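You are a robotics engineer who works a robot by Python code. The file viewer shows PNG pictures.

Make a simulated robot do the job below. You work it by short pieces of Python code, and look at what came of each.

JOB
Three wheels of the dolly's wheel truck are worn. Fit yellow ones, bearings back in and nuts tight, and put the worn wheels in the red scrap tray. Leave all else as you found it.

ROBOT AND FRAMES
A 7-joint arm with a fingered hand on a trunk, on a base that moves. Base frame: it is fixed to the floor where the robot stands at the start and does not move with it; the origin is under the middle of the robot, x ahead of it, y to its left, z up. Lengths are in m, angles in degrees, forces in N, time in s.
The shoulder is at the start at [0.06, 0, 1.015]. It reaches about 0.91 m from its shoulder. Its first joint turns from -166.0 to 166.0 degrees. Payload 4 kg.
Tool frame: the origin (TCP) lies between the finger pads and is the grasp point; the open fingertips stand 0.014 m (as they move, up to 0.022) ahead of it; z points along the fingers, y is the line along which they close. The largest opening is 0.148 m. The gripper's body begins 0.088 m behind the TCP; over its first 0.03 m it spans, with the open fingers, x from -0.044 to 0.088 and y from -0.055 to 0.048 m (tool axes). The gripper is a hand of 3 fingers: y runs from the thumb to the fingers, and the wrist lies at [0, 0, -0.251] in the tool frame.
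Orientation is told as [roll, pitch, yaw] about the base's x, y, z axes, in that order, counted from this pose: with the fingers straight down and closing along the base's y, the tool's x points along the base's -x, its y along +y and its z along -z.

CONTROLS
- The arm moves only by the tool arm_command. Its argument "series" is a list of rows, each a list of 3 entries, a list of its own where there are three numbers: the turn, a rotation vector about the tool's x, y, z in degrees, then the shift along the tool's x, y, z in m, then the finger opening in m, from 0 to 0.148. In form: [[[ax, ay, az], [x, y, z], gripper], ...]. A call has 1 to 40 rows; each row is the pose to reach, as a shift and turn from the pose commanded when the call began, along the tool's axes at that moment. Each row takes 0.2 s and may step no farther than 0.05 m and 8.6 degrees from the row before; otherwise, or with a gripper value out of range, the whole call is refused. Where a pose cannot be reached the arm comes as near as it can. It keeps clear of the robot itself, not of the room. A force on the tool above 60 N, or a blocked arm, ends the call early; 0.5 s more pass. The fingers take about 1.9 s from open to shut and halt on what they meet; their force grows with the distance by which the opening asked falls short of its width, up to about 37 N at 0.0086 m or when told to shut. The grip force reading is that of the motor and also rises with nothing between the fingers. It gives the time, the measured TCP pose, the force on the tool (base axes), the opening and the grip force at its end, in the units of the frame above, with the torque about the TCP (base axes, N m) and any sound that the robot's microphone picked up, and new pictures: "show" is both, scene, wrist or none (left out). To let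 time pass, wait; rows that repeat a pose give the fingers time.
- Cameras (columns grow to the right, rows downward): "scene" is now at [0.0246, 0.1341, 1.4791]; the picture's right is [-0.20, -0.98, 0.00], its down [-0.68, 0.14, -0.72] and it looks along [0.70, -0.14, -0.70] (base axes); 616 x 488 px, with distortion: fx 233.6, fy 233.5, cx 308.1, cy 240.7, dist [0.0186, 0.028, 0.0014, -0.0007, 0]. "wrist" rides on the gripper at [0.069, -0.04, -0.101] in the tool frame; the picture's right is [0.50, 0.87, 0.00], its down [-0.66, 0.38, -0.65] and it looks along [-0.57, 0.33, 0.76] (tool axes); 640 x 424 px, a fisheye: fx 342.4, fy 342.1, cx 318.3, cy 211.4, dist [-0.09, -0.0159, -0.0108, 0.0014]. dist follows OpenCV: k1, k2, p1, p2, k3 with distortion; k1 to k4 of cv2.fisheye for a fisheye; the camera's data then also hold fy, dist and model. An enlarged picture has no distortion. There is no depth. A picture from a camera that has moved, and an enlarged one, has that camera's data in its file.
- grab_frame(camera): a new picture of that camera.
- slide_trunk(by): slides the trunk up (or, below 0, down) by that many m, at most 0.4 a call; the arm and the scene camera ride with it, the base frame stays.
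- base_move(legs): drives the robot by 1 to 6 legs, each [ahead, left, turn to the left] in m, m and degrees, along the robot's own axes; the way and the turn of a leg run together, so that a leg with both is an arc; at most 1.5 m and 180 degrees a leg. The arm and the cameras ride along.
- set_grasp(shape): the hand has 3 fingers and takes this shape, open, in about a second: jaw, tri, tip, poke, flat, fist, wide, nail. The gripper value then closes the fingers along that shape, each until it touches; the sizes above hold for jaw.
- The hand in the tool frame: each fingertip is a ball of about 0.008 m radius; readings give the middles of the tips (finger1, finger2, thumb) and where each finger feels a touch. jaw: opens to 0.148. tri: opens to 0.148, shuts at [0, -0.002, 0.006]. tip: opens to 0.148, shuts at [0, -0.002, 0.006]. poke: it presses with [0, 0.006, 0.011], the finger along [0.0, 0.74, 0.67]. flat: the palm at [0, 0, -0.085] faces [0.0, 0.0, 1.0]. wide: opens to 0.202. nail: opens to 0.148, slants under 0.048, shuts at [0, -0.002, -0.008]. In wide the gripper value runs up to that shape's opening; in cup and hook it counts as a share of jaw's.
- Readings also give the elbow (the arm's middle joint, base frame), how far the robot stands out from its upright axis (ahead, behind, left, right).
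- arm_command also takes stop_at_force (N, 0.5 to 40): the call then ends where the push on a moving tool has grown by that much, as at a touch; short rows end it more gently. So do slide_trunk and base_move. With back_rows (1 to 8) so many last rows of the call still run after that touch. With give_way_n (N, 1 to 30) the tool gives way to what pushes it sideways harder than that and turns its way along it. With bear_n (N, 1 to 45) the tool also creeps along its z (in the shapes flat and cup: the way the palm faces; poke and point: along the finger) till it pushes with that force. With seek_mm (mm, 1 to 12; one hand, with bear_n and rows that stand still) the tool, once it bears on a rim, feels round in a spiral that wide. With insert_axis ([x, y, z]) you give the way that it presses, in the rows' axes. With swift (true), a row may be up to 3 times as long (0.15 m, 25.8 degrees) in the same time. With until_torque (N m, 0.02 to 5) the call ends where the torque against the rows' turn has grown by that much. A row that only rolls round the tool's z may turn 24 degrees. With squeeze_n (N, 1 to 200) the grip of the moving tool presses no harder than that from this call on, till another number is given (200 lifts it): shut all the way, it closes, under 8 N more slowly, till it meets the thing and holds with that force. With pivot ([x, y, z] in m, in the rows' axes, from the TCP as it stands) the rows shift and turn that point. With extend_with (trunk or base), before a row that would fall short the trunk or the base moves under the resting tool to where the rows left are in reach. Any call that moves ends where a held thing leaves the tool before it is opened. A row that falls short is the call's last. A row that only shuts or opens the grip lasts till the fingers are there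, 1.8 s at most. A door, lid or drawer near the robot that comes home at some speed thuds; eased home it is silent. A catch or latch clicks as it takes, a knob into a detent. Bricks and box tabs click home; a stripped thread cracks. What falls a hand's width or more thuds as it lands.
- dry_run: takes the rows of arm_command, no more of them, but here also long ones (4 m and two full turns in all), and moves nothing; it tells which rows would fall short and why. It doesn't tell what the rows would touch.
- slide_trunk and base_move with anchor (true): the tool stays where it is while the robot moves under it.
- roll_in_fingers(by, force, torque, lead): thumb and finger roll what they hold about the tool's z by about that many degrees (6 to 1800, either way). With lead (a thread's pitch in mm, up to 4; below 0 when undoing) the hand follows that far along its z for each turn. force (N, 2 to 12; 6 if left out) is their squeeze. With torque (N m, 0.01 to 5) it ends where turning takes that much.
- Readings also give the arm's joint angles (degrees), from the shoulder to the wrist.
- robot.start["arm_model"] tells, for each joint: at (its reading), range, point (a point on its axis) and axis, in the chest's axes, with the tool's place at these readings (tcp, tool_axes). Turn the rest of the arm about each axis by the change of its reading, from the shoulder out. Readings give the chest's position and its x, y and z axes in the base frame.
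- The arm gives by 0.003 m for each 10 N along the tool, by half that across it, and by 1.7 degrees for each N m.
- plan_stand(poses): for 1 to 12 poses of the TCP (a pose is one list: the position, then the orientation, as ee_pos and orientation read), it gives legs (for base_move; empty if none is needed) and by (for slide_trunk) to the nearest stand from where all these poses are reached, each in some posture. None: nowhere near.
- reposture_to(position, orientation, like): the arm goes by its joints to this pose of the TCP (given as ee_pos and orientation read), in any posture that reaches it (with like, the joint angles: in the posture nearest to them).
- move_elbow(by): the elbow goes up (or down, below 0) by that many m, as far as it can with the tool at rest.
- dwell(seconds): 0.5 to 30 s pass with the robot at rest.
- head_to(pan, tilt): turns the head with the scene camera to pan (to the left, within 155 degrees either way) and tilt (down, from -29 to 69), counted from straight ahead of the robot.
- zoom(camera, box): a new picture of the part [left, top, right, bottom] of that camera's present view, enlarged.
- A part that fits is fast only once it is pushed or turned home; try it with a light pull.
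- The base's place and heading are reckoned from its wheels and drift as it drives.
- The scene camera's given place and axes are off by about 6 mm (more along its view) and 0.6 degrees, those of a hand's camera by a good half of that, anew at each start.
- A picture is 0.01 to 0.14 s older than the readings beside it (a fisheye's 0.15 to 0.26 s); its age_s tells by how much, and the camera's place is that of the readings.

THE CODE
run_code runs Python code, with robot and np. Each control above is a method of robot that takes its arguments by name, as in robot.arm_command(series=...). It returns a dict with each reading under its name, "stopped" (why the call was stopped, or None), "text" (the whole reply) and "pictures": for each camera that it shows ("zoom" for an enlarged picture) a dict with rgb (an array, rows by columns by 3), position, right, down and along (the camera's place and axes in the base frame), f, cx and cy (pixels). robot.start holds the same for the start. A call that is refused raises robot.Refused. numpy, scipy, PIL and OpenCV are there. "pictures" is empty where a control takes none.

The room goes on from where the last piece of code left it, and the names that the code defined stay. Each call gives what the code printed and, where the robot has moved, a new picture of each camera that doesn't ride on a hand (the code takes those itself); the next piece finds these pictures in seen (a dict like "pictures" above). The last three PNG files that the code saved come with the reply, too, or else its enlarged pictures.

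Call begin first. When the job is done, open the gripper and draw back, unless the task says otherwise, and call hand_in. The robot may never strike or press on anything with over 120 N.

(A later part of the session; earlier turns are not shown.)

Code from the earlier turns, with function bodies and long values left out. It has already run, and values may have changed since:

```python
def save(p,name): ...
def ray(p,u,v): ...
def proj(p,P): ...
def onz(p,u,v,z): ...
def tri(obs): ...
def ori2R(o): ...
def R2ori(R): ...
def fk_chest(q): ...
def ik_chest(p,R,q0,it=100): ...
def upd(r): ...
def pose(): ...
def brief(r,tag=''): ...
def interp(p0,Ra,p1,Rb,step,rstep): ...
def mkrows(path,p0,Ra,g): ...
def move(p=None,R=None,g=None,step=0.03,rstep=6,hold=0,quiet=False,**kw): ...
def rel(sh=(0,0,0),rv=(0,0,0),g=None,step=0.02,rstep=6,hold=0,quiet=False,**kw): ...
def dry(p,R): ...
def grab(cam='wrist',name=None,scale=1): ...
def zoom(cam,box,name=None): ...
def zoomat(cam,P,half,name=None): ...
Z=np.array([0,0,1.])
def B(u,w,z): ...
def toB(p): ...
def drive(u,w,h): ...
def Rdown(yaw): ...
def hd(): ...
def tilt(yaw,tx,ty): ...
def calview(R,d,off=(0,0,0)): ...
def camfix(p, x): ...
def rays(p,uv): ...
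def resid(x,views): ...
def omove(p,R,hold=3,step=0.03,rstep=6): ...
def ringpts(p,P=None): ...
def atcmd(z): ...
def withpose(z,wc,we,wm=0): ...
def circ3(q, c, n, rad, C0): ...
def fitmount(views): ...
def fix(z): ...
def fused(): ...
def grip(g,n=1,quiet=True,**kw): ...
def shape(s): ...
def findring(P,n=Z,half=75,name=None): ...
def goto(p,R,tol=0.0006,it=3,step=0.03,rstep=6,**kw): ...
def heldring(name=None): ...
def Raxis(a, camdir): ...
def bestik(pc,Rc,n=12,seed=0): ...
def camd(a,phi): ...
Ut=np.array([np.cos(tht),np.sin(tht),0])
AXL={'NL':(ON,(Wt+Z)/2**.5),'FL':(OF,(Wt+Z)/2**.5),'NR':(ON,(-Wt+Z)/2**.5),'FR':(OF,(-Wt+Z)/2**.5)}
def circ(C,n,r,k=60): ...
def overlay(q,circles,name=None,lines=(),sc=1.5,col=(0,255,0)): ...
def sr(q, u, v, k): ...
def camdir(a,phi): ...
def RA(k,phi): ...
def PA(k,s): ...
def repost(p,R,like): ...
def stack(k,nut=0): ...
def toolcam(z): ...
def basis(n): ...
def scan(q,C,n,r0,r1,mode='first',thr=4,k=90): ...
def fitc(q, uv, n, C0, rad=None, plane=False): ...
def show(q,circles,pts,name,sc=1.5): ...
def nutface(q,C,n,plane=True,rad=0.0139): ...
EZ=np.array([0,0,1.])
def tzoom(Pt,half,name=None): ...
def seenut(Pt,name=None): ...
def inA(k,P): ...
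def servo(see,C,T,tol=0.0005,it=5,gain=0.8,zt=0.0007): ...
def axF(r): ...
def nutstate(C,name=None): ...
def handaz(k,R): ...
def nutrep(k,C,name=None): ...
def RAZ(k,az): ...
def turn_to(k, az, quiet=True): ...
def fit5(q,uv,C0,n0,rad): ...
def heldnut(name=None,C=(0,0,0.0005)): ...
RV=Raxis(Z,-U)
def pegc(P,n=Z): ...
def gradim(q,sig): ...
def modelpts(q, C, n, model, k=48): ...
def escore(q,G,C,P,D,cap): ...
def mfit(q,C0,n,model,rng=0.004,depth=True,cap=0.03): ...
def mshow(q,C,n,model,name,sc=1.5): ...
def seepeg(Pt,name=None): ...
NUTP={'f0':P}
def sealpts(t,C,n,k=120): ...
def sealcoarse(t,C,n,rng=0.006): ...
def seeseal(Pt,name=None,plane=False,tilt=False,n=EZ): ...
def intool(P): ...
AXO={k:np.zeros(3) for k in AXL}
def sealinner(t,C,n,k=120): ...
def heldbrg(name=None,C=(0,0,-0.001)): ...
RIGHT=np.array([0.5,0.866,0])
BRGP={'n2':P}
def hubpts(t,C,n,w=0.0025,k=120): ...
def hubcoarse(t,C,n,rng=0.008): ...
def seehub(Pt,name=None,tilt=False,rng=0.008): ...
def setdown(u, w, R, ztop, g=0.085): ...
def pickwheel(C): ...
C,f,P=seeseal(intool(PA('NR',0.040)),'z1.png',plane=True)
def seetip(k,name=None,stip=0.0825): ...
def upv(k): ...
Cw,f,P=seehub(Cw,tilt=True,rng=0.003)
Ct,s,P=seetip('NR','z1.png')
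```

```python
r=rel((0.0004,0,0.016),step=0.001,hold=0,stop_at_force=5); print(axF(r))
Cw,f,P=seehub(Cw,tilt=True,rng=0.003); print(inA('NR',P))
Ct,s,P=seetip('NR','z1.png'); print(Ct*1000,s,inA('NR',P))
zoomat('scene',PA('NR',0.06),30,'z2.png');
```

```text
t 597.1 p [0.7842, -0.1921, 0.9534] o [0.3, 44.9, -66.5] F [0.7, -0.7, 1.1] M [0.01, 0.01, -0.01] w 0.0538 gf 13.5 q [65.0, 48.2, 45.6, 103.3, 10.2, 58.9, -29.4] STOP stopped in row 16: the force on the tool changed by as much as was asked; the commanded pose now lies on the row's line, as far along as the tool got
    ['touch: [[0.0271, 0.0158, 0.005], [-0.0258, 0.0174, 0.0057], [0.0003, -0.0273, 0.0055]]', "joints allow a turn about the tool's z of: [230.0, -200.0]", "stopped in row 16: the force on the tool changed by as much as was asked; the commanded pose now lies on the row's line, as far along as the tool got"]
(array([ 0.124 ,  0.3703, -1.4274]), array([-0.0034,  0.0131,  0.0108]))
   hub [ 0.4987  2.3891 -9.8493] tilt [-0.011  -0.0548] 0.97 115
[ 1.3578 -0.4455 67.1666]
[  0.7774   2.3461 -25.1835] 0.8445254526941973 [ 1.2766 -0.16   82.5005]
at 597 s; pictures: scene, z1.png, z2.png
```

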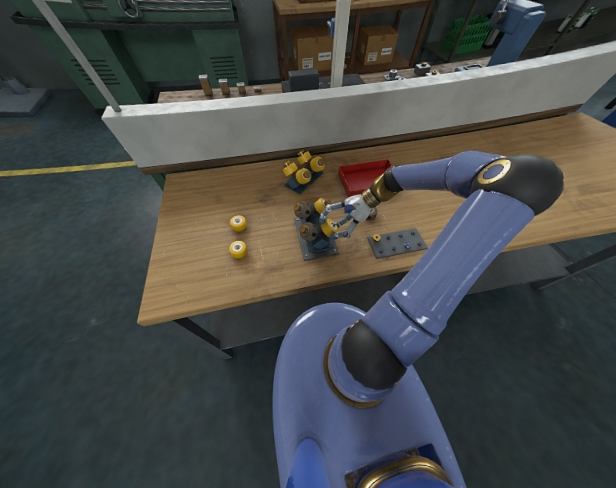

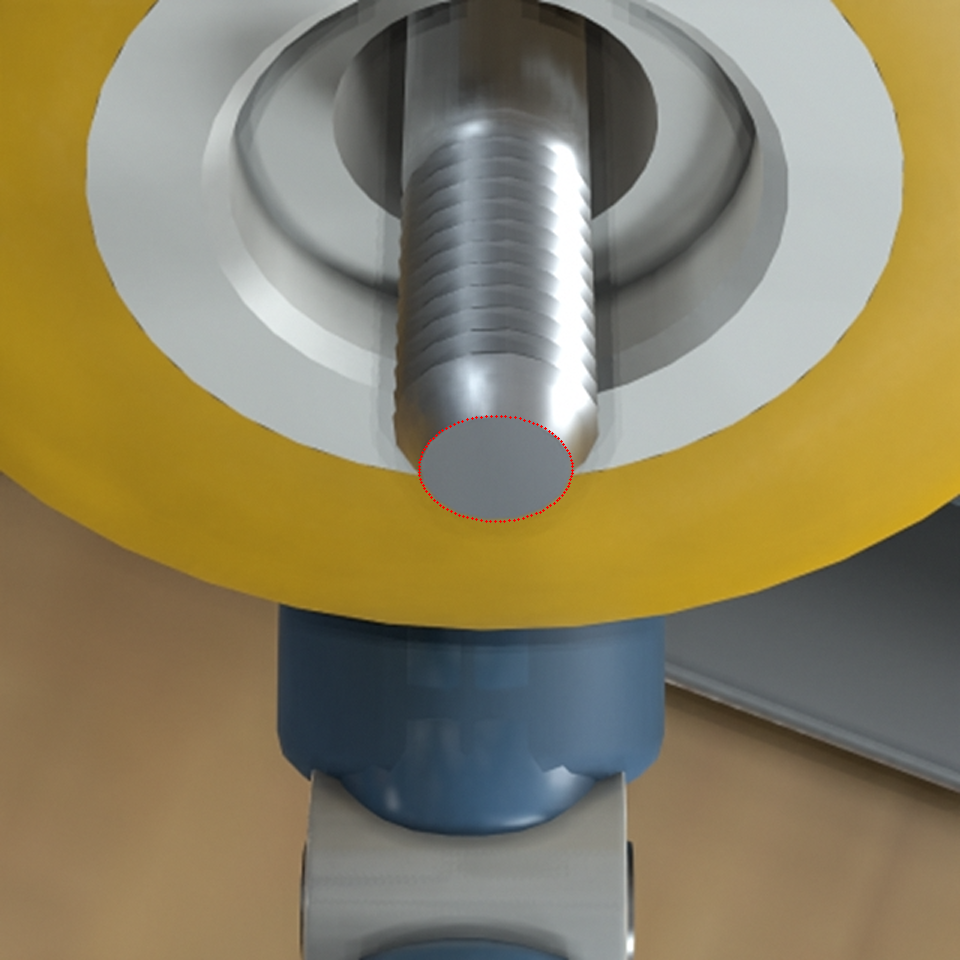

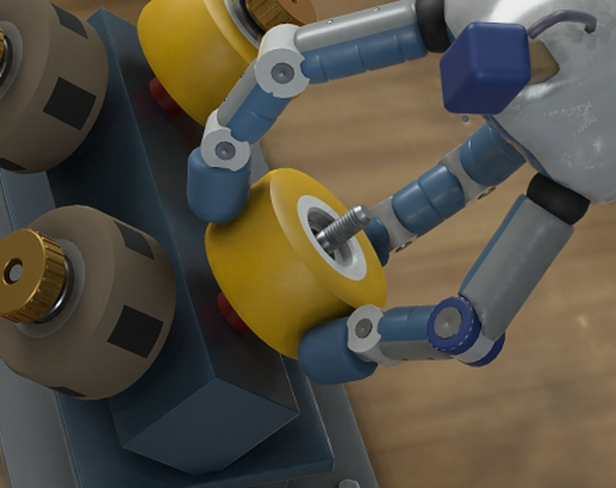

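```python
r=grip(0.08,3,quiet=False)
r=rel((0,0,-0.045),step=0.01,hold=2,quiet=True)
C,f,P=seehub(intool(PA('NR',0.0675)),tilt=True); print(inA('NR',P))
r=rel((0,0,-0.05),step=0.02,quiet=True)
shape('nail'); grip(0.032,3)
r=move(BRGP['n2']+Z*0.08,RV,quiet=True)
r=move(BRGP['n2']+Z*0.02,RV,hold=2,step=0.015)
C,P=servo(seeseal,intool(BRGP['n2']),(0.0005,0.0,0.004),it=2)
C,P=servo(seeseal,C,(0.0005,0.0,-0.0026),it=5,zt=0.0005,tol=0.0007)
r=grip(0.0,8,quiet=False,squeeze_n=5)
Cb,nb=heldbrg('z1.png',C)
```

```text
t 598.8 p [0.7836, -0.1911, 0.9543] o [0.3, 44.9, -66.5] F [0.12, -0.78, 0.42] M [-0.01, -0.01, 0.01] w 0.0801 gf 0.0 q [64.9, 48.2, 45.6, 103.3, 10.2, 58.8, -29.3]  
    ["joints allow a turn about the tool's z of: [230.0, -200.0]"]
   tips [[0.0411, 0.0237, 0.0047], [-0.0413, 0.0234, 0.0061], [0.0001, -0.048, 0.0057]]
   hub [-2.186   1.0323 33.4491] tilt [ 3.9802 -0.1494] 1.0 120
[ 0.1402 -3.4472 67.6651]
 t 609.5 p [0.8237, -0.4721, 0.8888] o [-0.3, -0.2, -7.6] F [-0.08, 0.13, -0.61] M [0.01, -0.02, -0.01] w 0.0318 gf 0.0 q [76.2, 44.1, 39.8, 103.8, -38.4, 46.2, -73.3]  
    ["joints allow a turn about the tool's z of: [320.0, -120.0]"]
   see [-1.666   0.4405 19.7581] 1.0
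   see [-0.1326  0.375   3.4898] 0.88
   see [-0.476  -0.6369  3.2738] 0.88
   see [-0.4788 -0.6279  3.2812] 0.9
   see [ 0.9341  0.4216 -2.039 ] 1.0
   see [ 1.0009  0.3635 -2.23  ] 1.0
 t 615.7 p [0.8277, -0.4724, 0.869] o [-0.3, -0.2, -7.6] F [0.03, 0.57, 2.43] M [-0.01, 0.0, 0.01] w 0.0159 gf 5.7 q [74.5, 46.5, 37.8, 103.3, -40.0, 44.1, -72.2]  
    ['touch: [[0.0101, 0.0042, -0.0006], [-0.009, 0.0039, -0.0008], [0.0004, -0.012, -0.001]]', "joints allow a turn about the tool's z of: [320.0, -120.0]"]
   tips [[0.0142, 0.0075, -0.0075], [-0.0126, 0.0062, -0.0081], [0.0001, -0.0171, -0.0077]]
held brg [ 1.0751 -0.9023 -2.2203] tilt [ 0.7542 -0.483 ] 0.8 rin 6.132
at 616 s; pictures: scene, z1.png
```

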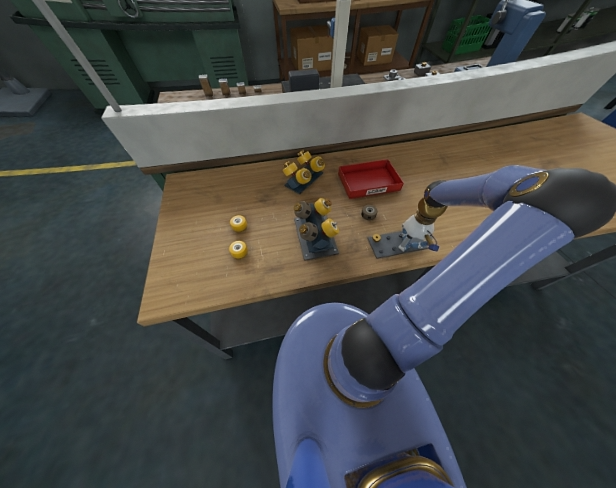

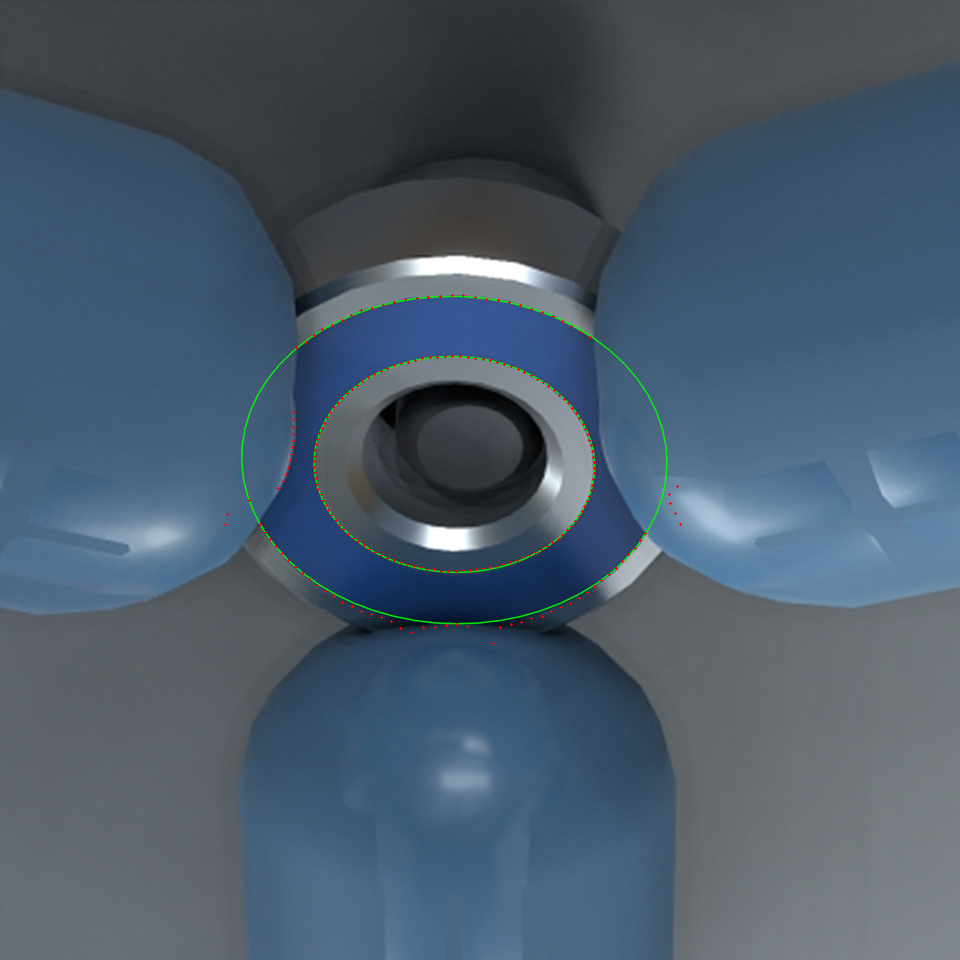

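```python
r=rel((0,0,-0.012),step=0.002,hold=1)
Cb,nb=heldbrg(None,Cb)
r=rel((0,0,-0.08),step=0.012,quiet=True)
r=move(PA('NR',0.14),RA('NR',60),step=0.012,rstep=3,quiet=True)
r=move(PA('NR',0.112)+AXO['NR'],RA('NR',60),step=0.008,hold=2)
Cb,nb=heldbrg('z1.png',Cb)
Ct,s,P=seetip('NR','z2.png'); print(Ct*1000,s,inA('NR',P))
```

```text
t 617.3 p [0.8281, -0.4737, 0.8785] o [-0.3, -0.2, -7.6] F [-0.5, -0.1, 0.4] M [-0.03, -0.01, -0.02] w 0.0153 gf 5.3 q [75.1, 45.3, 38.6, 103.2, -38.9, 45.3, -73.0]  
    ['touch: [[0.0101, 0.0031, -0.001], [-0.0085, 0.0036, -0.0003], [0.0, -0.0114, -0.0008]]', "joints allow a turn about the tool's z of: [320.0, -120.0]"]
held brg [ 1.0456 -0.683  -1.6449] tilt [ 1.3846 -1.269 ] 0.78 rin 6.132
 t 625.7 p [0.8003, -0.2267, 0.9914] o [0.4, 45.0, -66.5] F [-0.08, 0.0, 0.14] M [-0.01, 0.0, 0.03] w 0.0152 gf 5.0 q [67.7, 46.0, 45.8, 97.5, 10.1, 67.7, -29.6]  
    ['touch: [[0.011, 0.0032, 0.0001], [-0.0081, 0.004, 0.0], [-0.0002, -0.0116, -0.0008]]', "joints allow a turn about the tool's z of: [230.0, -200.0]"]
held brg [ 0.8291 -0.9833 -1.0668] tilt [ 0.9771 -2.3562] 0.73 rin 6.163
[ 1.8051  1.3606 28.5031] 0.6902506665093665 [ 0.6894 -0.0947 82.4987]
at 626 s; pictures: scene, z1.png, z2.png
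```

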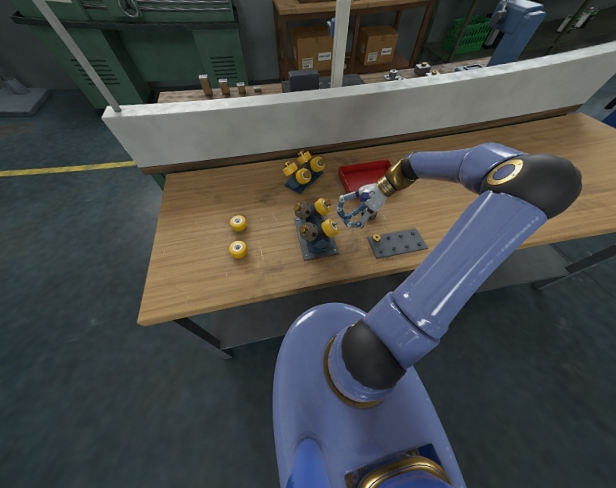

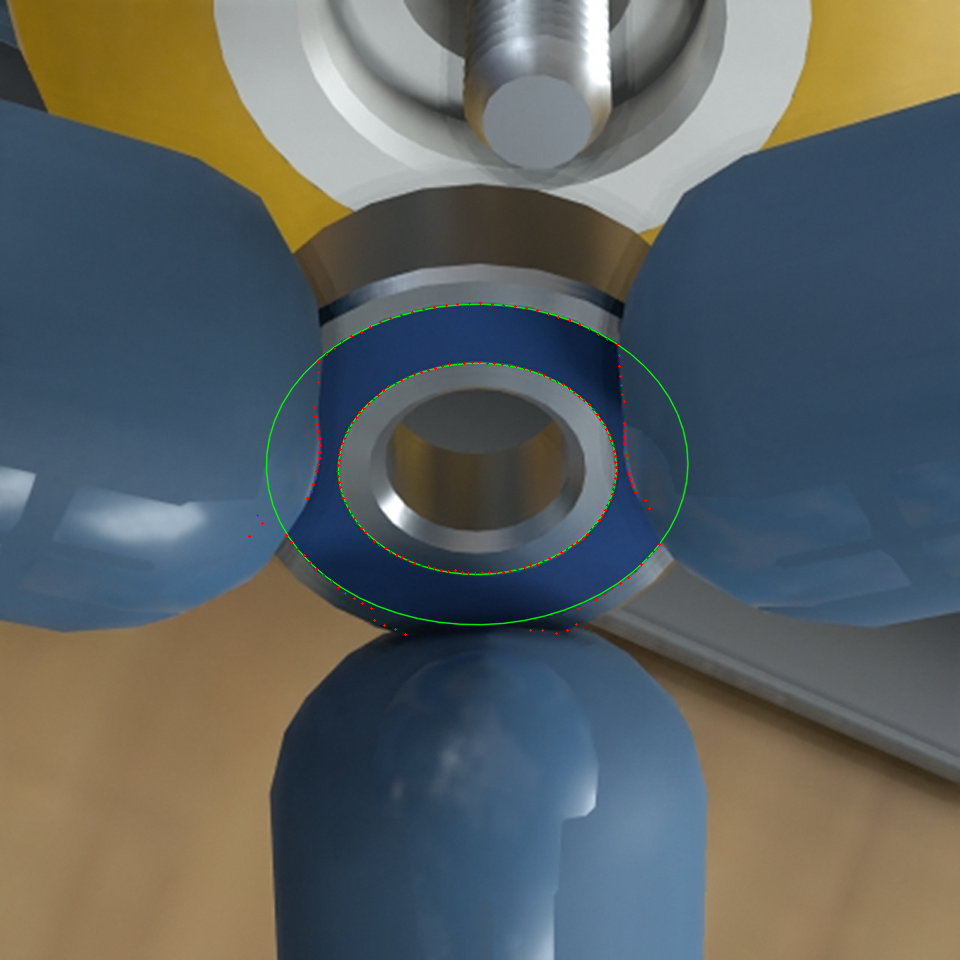

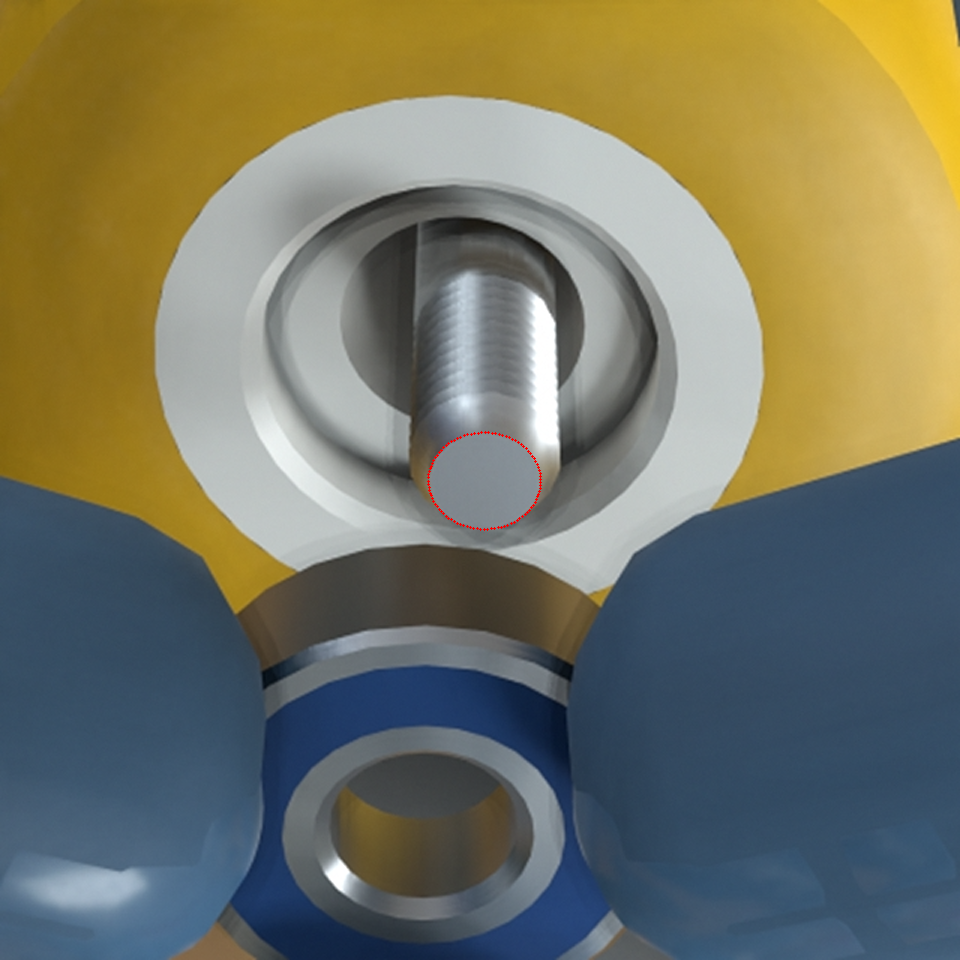

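```python
def servotip(k,T,it=5,tol=0.0005):
    T=np.array(T,float)
    for i in range(it+1):
        C,s,P=seetip(k); e=C-T; print('   tip',C*1000,round(s,2),inA(k,P))
        assert s>0.4
        if (np.linalg.norm(e[:2])<tol and abs(e[2])<0.002) or i==it: break
        rel(np.r_[e[:2]*0.8,e[2] if abs(e[2])>0.0008 else 0.0],step=0.005,hold=2,quiet=True)
    return C
Ct=servotip('NR',(0.0008,-0.0009,0.0265))
r=rel((0,0,Ct[2]-0.0085),step=0.004,hold=2)
t,q=tzoom(np.array([0,0,0.012]),60,'z2.png')
r=rel((0,0,0.012),step=0.001,stop_at_force=2.0); print(axF(r),inA('NR',fused()[0]))
Cb,nb=heldbrg('z1.png',Cb)
```

```text
tip [ 1.8059  1.3608 28.5031] 0.69 [ 0.6896 -0.0938 82.4987]
   tip [ 1.1554  0.1085 26.8734] 0.69 [ 0.9181 -0.2815 82.4997]
   tip [ 1.0344 -1.2889 26.1801] 0.63 [ 1.147  -0.0877 82.5008]
 t 628.8 p [0.7972, -0.2116, 0.9783] o [0.4, 45.0, -66.5] F [0.27, 0.07, -0.32] M [-0.01, 0.05, -0.02] w 0.0145 gf 4.9 q [66.3, 46.7, 45.6, 99.4, 10.3, 64.5, -29.3]  
    ['touch: [[0.0115, 0.0028, 0.0002], [-0.0101, 0.0036, -0.0002], [0.0004, -0.0125, -0.0011]]', "joints allow a turn about the tool's z of: [230.0, -200.0]"]
 t 630.6 p [0.7954, -0.2099, 0.9758] o [0.4, 45.0, -66.5] F [0.5, -0.5, 1.2] M [0.0, 0.0, -0.03] w 0.0146 gf 4.7 q [66.1, 46.9, 45.5, 99.7, 10.3, 63.9, -29.4] STOP stopped in row 6: the force on the tool changed by as much as was asked; the commanded pose now lies on the row's line, as far along as the tool got
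    ['touch: [[0.0103, 0.0022, -0.001], [-0.0088, 0.0028, -0.0009], [-0.0002, -0.0125, -0.0006]]', "joints allow a turn about the tool's z of: [230.0, -200.0]", "stopped in row 6: the force on the tool changed by as much as was asked; the commanded pose now lies on the row's line, as far along as the tool got"]
(array([ 0.3833,  0.2683, -1.3119]), array([-0.0212, -0.0001,  0.0212])) [ 1.8597  0.2944 87.6184]
held brg [ 0.3831 -1.6395 -0.7627] tilt [ 2.4508 -0.2335] 0.69 rin 6.169
at 631 s; pictures: scene, z2.png, z1.png
```

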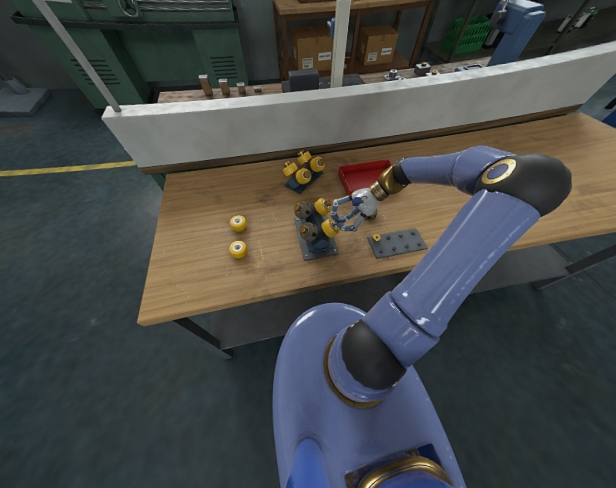

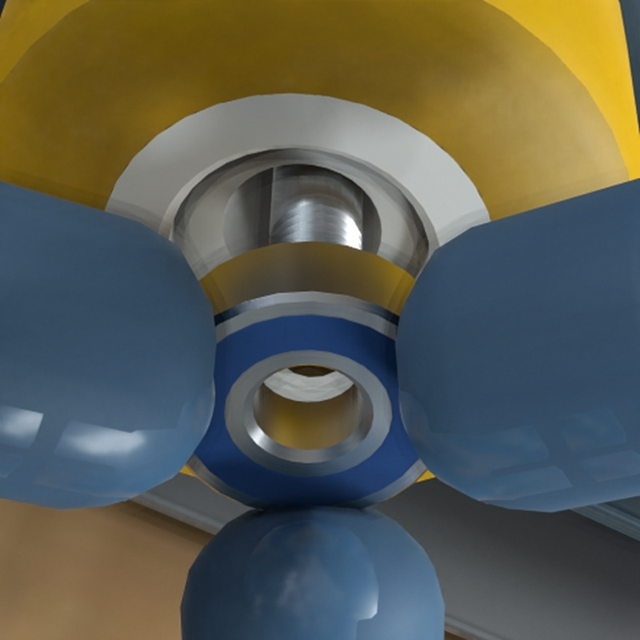

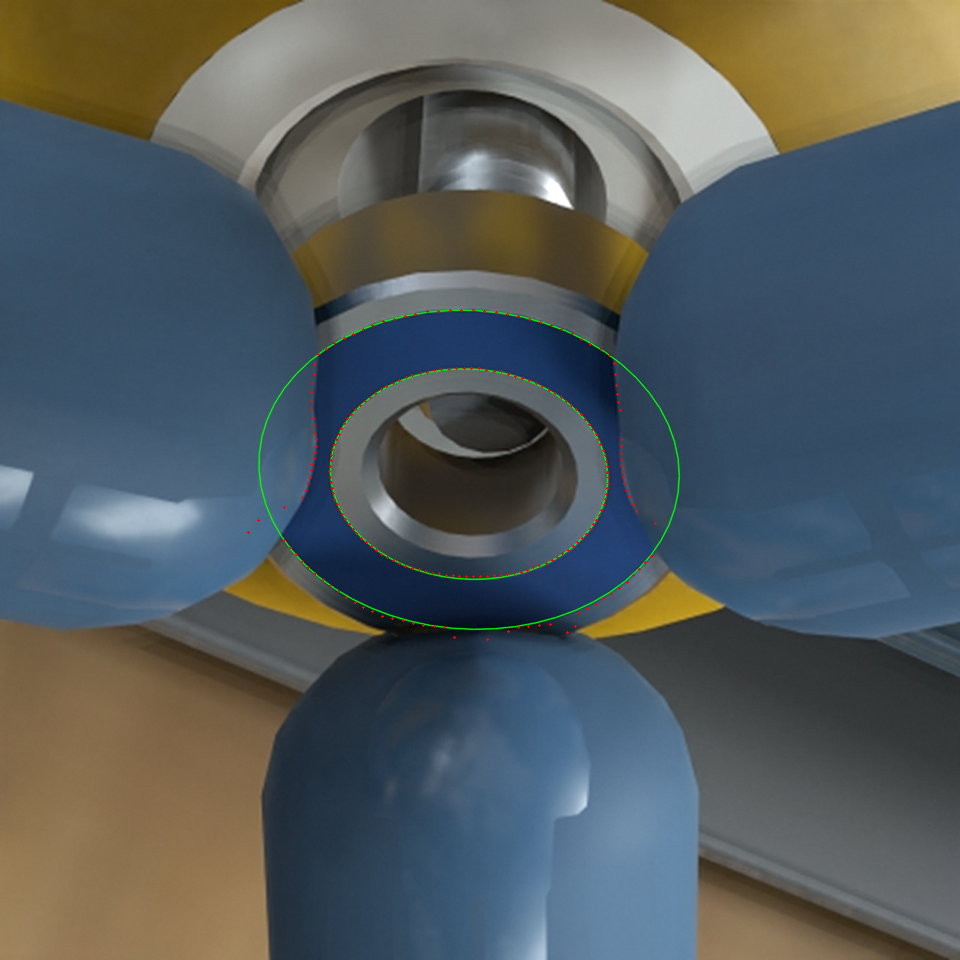

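```python
r=rel(RIGHT*0.001,hold=0,quiet=True)
r=rel((0,0,0.012),step=0.0015,stop_at_force=3.0); print(axF(r),inA('NR',fused()[0]))
t,q=tzoom(np.array([0,0,0.003]),70,'z1.png')
zoomat('scene',PA('NR',0.07),30,'z2.png');
```

```text
t 632.3 p [0.7959, -0.2089, 0.9756] o [0.4, 45.0, -66.5] F [0.4, -2.4, -1.0] M [-0.03, 0.01, 0.01] w 0.0152 gf 4.8 q [65.9, 46.9, 45.5, 99.6, 10.4, 63.9, -29.3] STOP stopped in row 3: the force on the tool changed by as much as was asked; the commanded pose now lies on the row's line, as far along as the tool got
    ['touch: [[0.009, 0.0028, -0.0014], [-0.009, 0.0034, -0.0001], [0.0003, -0.0126, -0.001]]', "joints allow a turn about the tool's z of: [230.0, -200.0]", "stopped in row 3: the force on the tool changed by as much as was asked; the commanded pose now lies on the row's line, as far along as the tool got"]
(array([-2.3762, -0.5834, -0.9661]), array([ 0.022 , -0.0236,  0.0077])) [ 2.9881 -0.0968 86.7152]
at 632 s; pictures: scene, z1.png, z2.png
```

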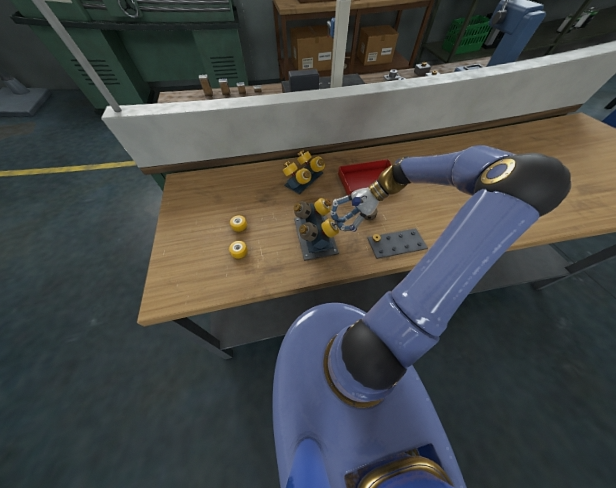

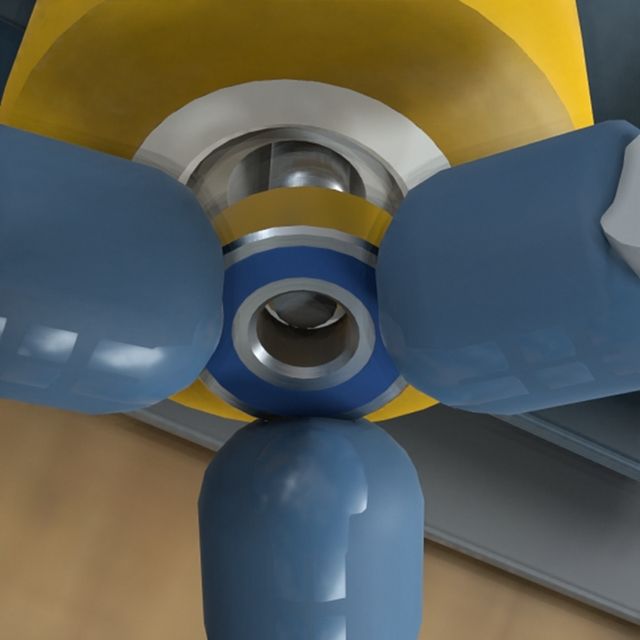

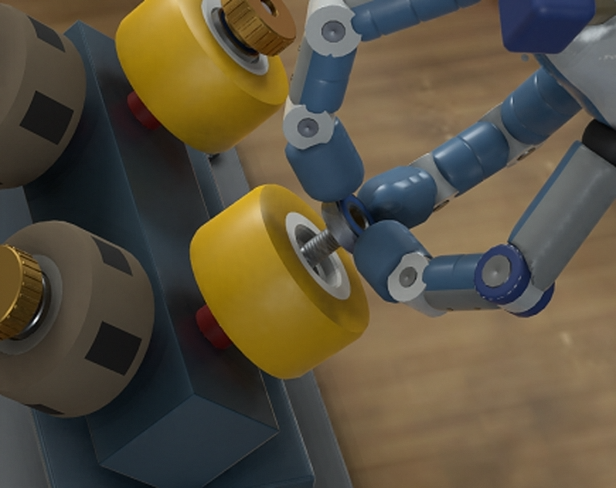

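```python
r=rel((-0.0008,-0.0001,0),hold=1,quiet=True); print(axF(r))
r=rel((0,0,0.011),step=0.0015,stop_at_force=5.0); print(axF(r),inA('NR',fused()[0]))
t,q=tzoom(np.array([0,0,0.003]),70,'z1.png')
zoomat('scene',PA('NR',0.07),30,'z2.png');
```

```text
(array([-0.6637,  1.0084,  0.0504]), array([-0.0093,  0.0052, -0.0093]))
 t 634.8 p [0.7928, -0.2023, 0.9686] o [0.4, 45.0, -66.5] F [-0.6, -1.3, 0.4] M [0.02, -0.02, -0.04] w 0.0152 gf 5.6 q [65.2, 47.5, 45.3, 100.6, 10.4, 62.1, -29.4]  
    ['touch: [[0.0101, 0.003, -0.0003], [-0.0095, 0.003, 0.0004], [0.0001, -0.0131, -0.0007]]', "joints allow a turn about the tool's z of: [230.0, -200.0]"]
(array([-0.391 , -1.0619, -0.9641]), array([-0.0469,  0.0103,  0.0097])) [ 3.5123  0.0114 76.1718]
at 635 s; pictures: scene, z1.png, z2.png
```

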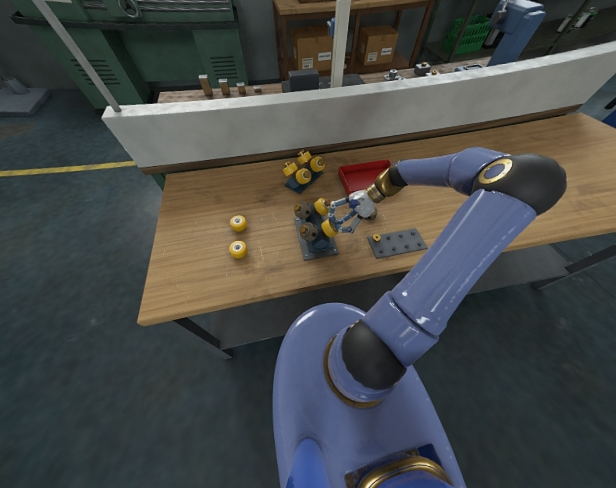

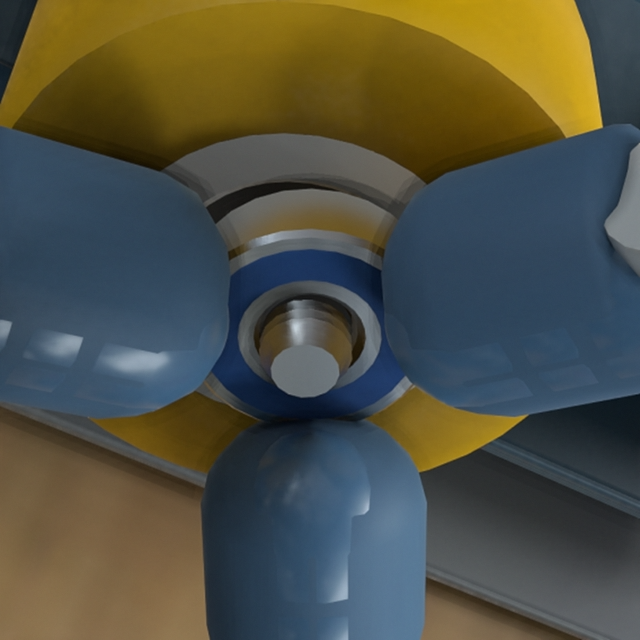

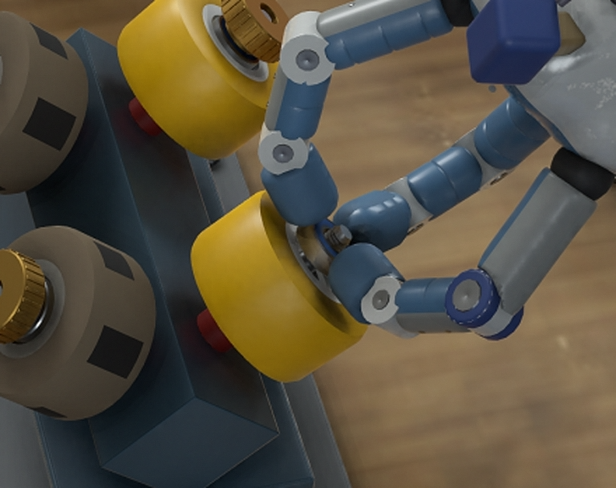

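```python
r=rel((-0.0002,-0.0007,0),hold=0,quiet=True)
r=rel((0,0,0.013),step=0.001,stop_at_force=6.0); print(axF(r),inA('NR',fused()[0]))
t,q=tzoom(np.array([0,0,0.003]),70,'z1.png')
zoomat('scene',PA('NR',0.07),30,'z2.png');
```

```text
t 638.0 p [0.7915, -0.1984, 0.9617] o [0.4, 45.0, -66.5] F [0.2, -1.0, 1.6] M [0.0, -0.01, -0.05] w 0.0151 gf 5.3 q [64.8, 47.8, 45.1, 101.4, 10.5, 60.9, -29.5] STOP stopped in row 11: the force on the tool changed by as much as was asked; the commanded pose now lies on the row's line, as far along as the tool got
    ['touch: [[0.0115, 0.0039, 0.0001], [-0.0098, 0.0049, 0.0003], [0.0004, -0.012, -0.0013]]', "joints allow a turn about the tool's z of: [230.0, -200.0]", "stopped in row 11: the force on the tool changed by as much as was asked; the commanded pose now lies on the row's line, as far along as the tool got"]
(array([ 0.4265, -0.2025, -1.8377]), array([-0.0418, -0.0042,  0.0288])) [ 2.6583 -0.9694 68.9917]
at 638 s; pictures: scene, z1.png, z2.png
```

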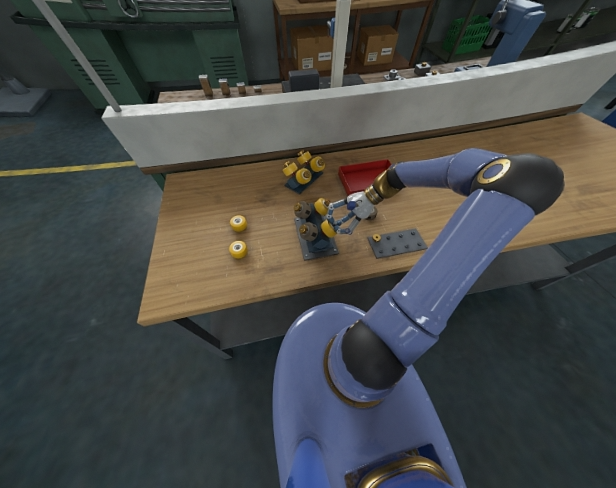

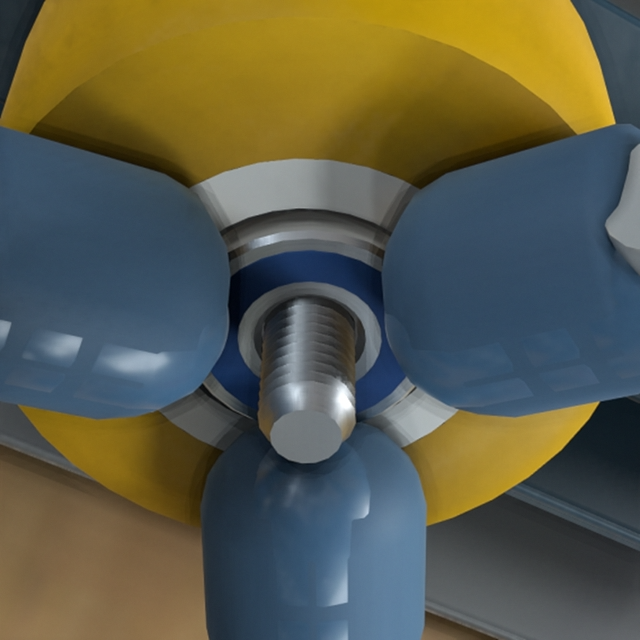

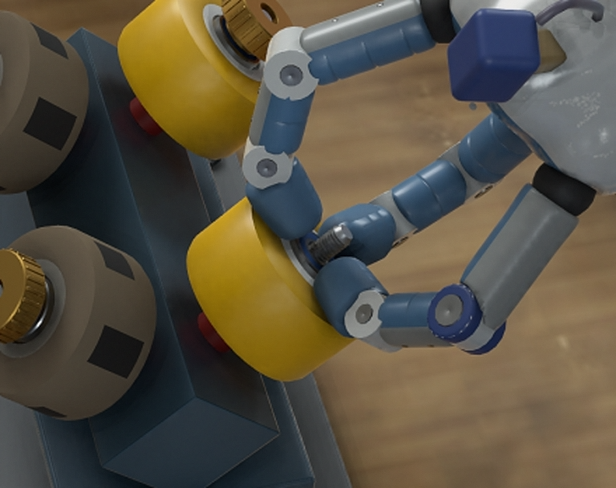

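```python
r=grip(0.034,3)
r=rel((0,0,-0.025),step=0.006,hold=2,quiet=True)
Ch,f,Ph=seehub(intool(PA('NR',0.0675)),tilt=True); Cs,f,Ps=seeseal(intool(PA('NR',0.0695)),'z1.png',tilt=True); print(inA('NR',Ph),inA('NR',Ps),(Ch-Cs)*1000)
r=rel((0,0,-0.06),step=0.02,quiet=True)
shape('tip'); grip(0.046,2)
r=move(NUTP['f0']+Z*0.08,RV,quiet=True)
r=move(NUTP['f0']+Z*0.022,RV,hold=2,step=0.015)
C,P=servo(seenut,intool(NUTP['f0']),(0.0,0.0,0.012),it=1)
C,P=servo(seenut,C,(0.0,0.0,0.0003),it=4,zt=0.0006,tol=0.0007)
r=grip(0.0,6,quiet=False,squeeze_n=7)
Cn,nn=heldnut('z2.png',C)
```

```text
hub [ 0.1655 -1.7365 25.4278] tilt [-0.0774 -0.243 ] 1.0 119
   seal [-0.0529 -1.4044 24.1872] tilt [-0.1672 -0.749 ] 1.0 101
[ 1.0243 -1.1649 67.7729] [ 1.3527 -1.3814 69.0148] [ 0.2184 -0.3321  1.2406]
 t 650.0 p [0.8315, -0.3612, 0.8993] o [-0.3, 0.1, -7.6] F [0.04, 0.26, -0.69] M [-0.01, 0.0, -0.01] w 0.048 gf 0.2 q [63.1, 40.1, 39.7, 108.1, -36.0, 45.1, -60.1]  
    ["joints allow a turn about the tool's z of: [310.0, -130.0]"]
   see [-0.6082  1.2638 23.0163] 0.91
   see [-1.2245 -0.38   11.8828] 0.83
   see [-1.1634 -0.3862 11.7586] 0.84
   see [ 0.2191 -0.6825 -0.2876] 1.0
   see [0.6887 0.4312 0.5676] 0.96
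   see [-0.469  -0.2935  0.3477] 0.96
 t 655.8 p [0.8324, -0.3602, 0.8781] o [-0.2, 0.1, -7.7] F [-0.08, -0.08, 0.17] M [-0.03, 0.02, -0.01] w 0.025 gf 4.7 q [61.2, 42.6, 37.4, 108.0, -38.0, 42.5, -58.5]  
    ['touch: [[0.0122, 0.0077, 0.0062], [-0.0133, 0.007, 0.0061], [0.0001, -0.0147, 0.0063]]', "joints allow a turn about the tool's z of: [310.0, -130.0]"]
   tips [[0.0167, 0.0104, 0.0056], [-0.0188, 0.0106, 0.005], [0.0002, -0.0202, 0.0062]]
held nut [-0.1736  0.1115  0.392 ] tilt [-0.6479  0.4427] 0.83
at 656 s; pictures: scene, z1.png, z2.png
```

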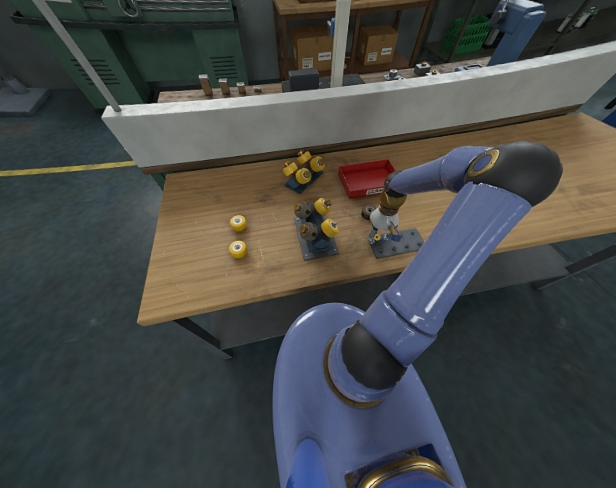

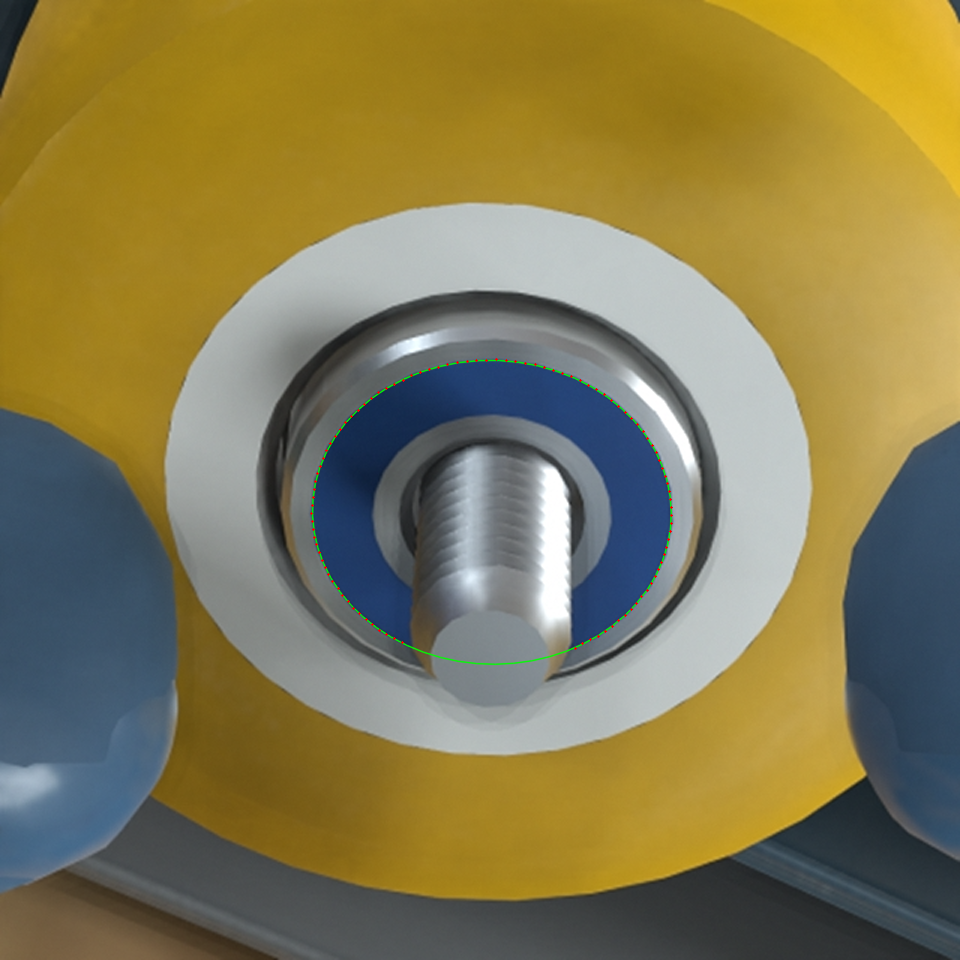

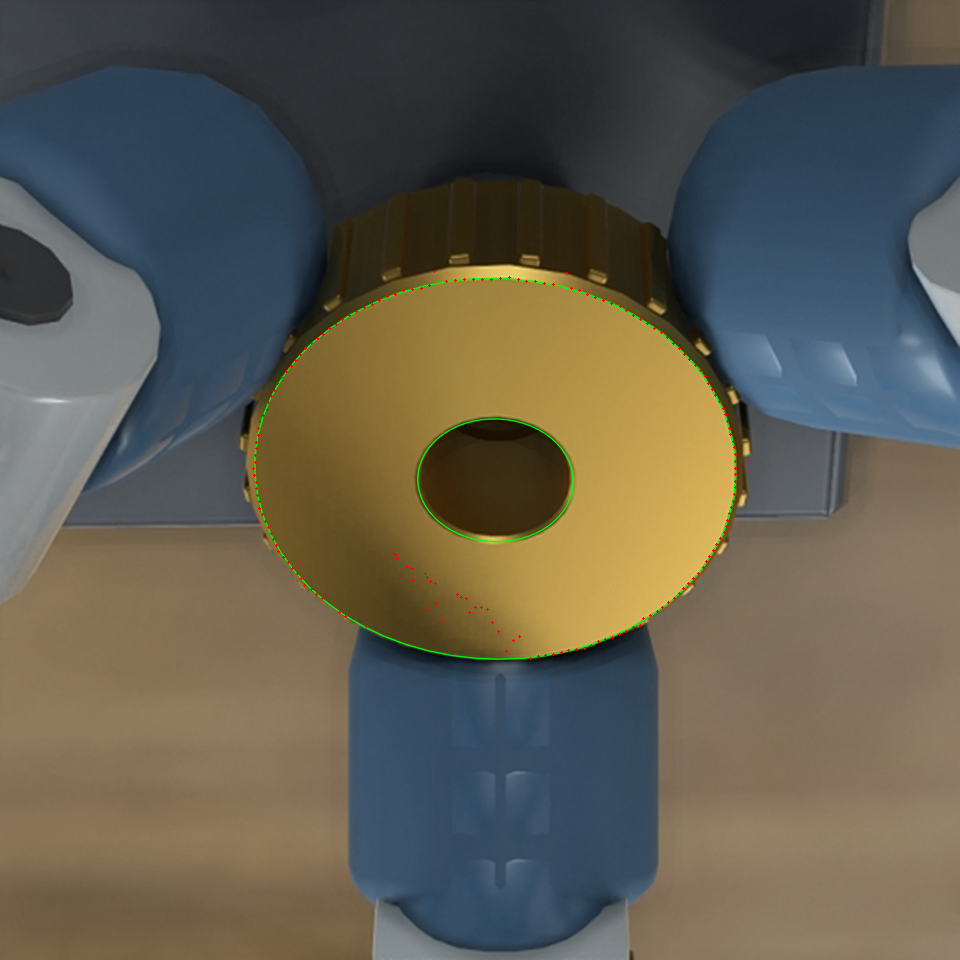

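```python
r=rel((0,0,-0.012),step=0.002,hold=1,quiet=True)
r=rel((0,0,-0.08),step=0.015,quiet=True)
r=move(PA('NR',0.16),RA('NR',20),step=0.015,rstep=4,quiet=True)
r=move(PA('NR',0.126)+AXO['NR'],RA('NR',20),step=0.008,hold=2)
Cn,nn=heldnut(None,Cn); Cbot=Cn+nn*0.014
Ct=servotip('NR',(Cbot[0],Cbot[1],0.041))
seetip('NR','z2.png')
r=rel((0,0,Ct[2]-0.0175),step=0.005,hold=2)
t,q=tzoom(np.array([0,0,0.02]),60,'z1.png')
r=rel((0,0,0.016),step=0.001,stop_at_force=3.0); print(axF(r),inA('NR',fused()[0]))
Cn,nn=heldnut('z3.png',Cn)
```

```text
t 663.4 p [0.8056, -0.2343, 1.0021] o [32.9, 32.6, -16.9] F [-0.12, 0.0, -0.81] M [-0.01, 0.01, 0.02] w 0.0252 gf 5.0 q [73.0, 50.0, 54.7, 95.7, 2.8, 69.1, -62.9]  
    ['touch: [[0.0115, 0.0076, 0.005], [-0.0136, 0.0071, 0.0058], [-0.0015, -0.015, 0.0057]]', "joints allow a turn about the tool's z of: [270.0, -160.0]"]
held nut [-22.7098  17.4502  37.6403] tilt [ 2.3871 25.8062] 0.23
   tip [ 1.0879 -0.321  41.6169] 0.85 [ 0.9915  0.4855 82.5001]
   tip [-13.0996  19.2786  42.2645] 0.28 [-1.7323  4.2218 82.4812]
Traceback (most recent call last):
  File "code81", line 7, in <module>
    Ct=servotip('NR',(Cbot[0],Cbot[1],0.041))
  File "code76", line 6, in servotip
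    assert s>0.4
           ^^^^^
AssertionError
at 665 s; pictures: scene, 867_zoom.png, 870_zoom.png, 874_zoom.png
```

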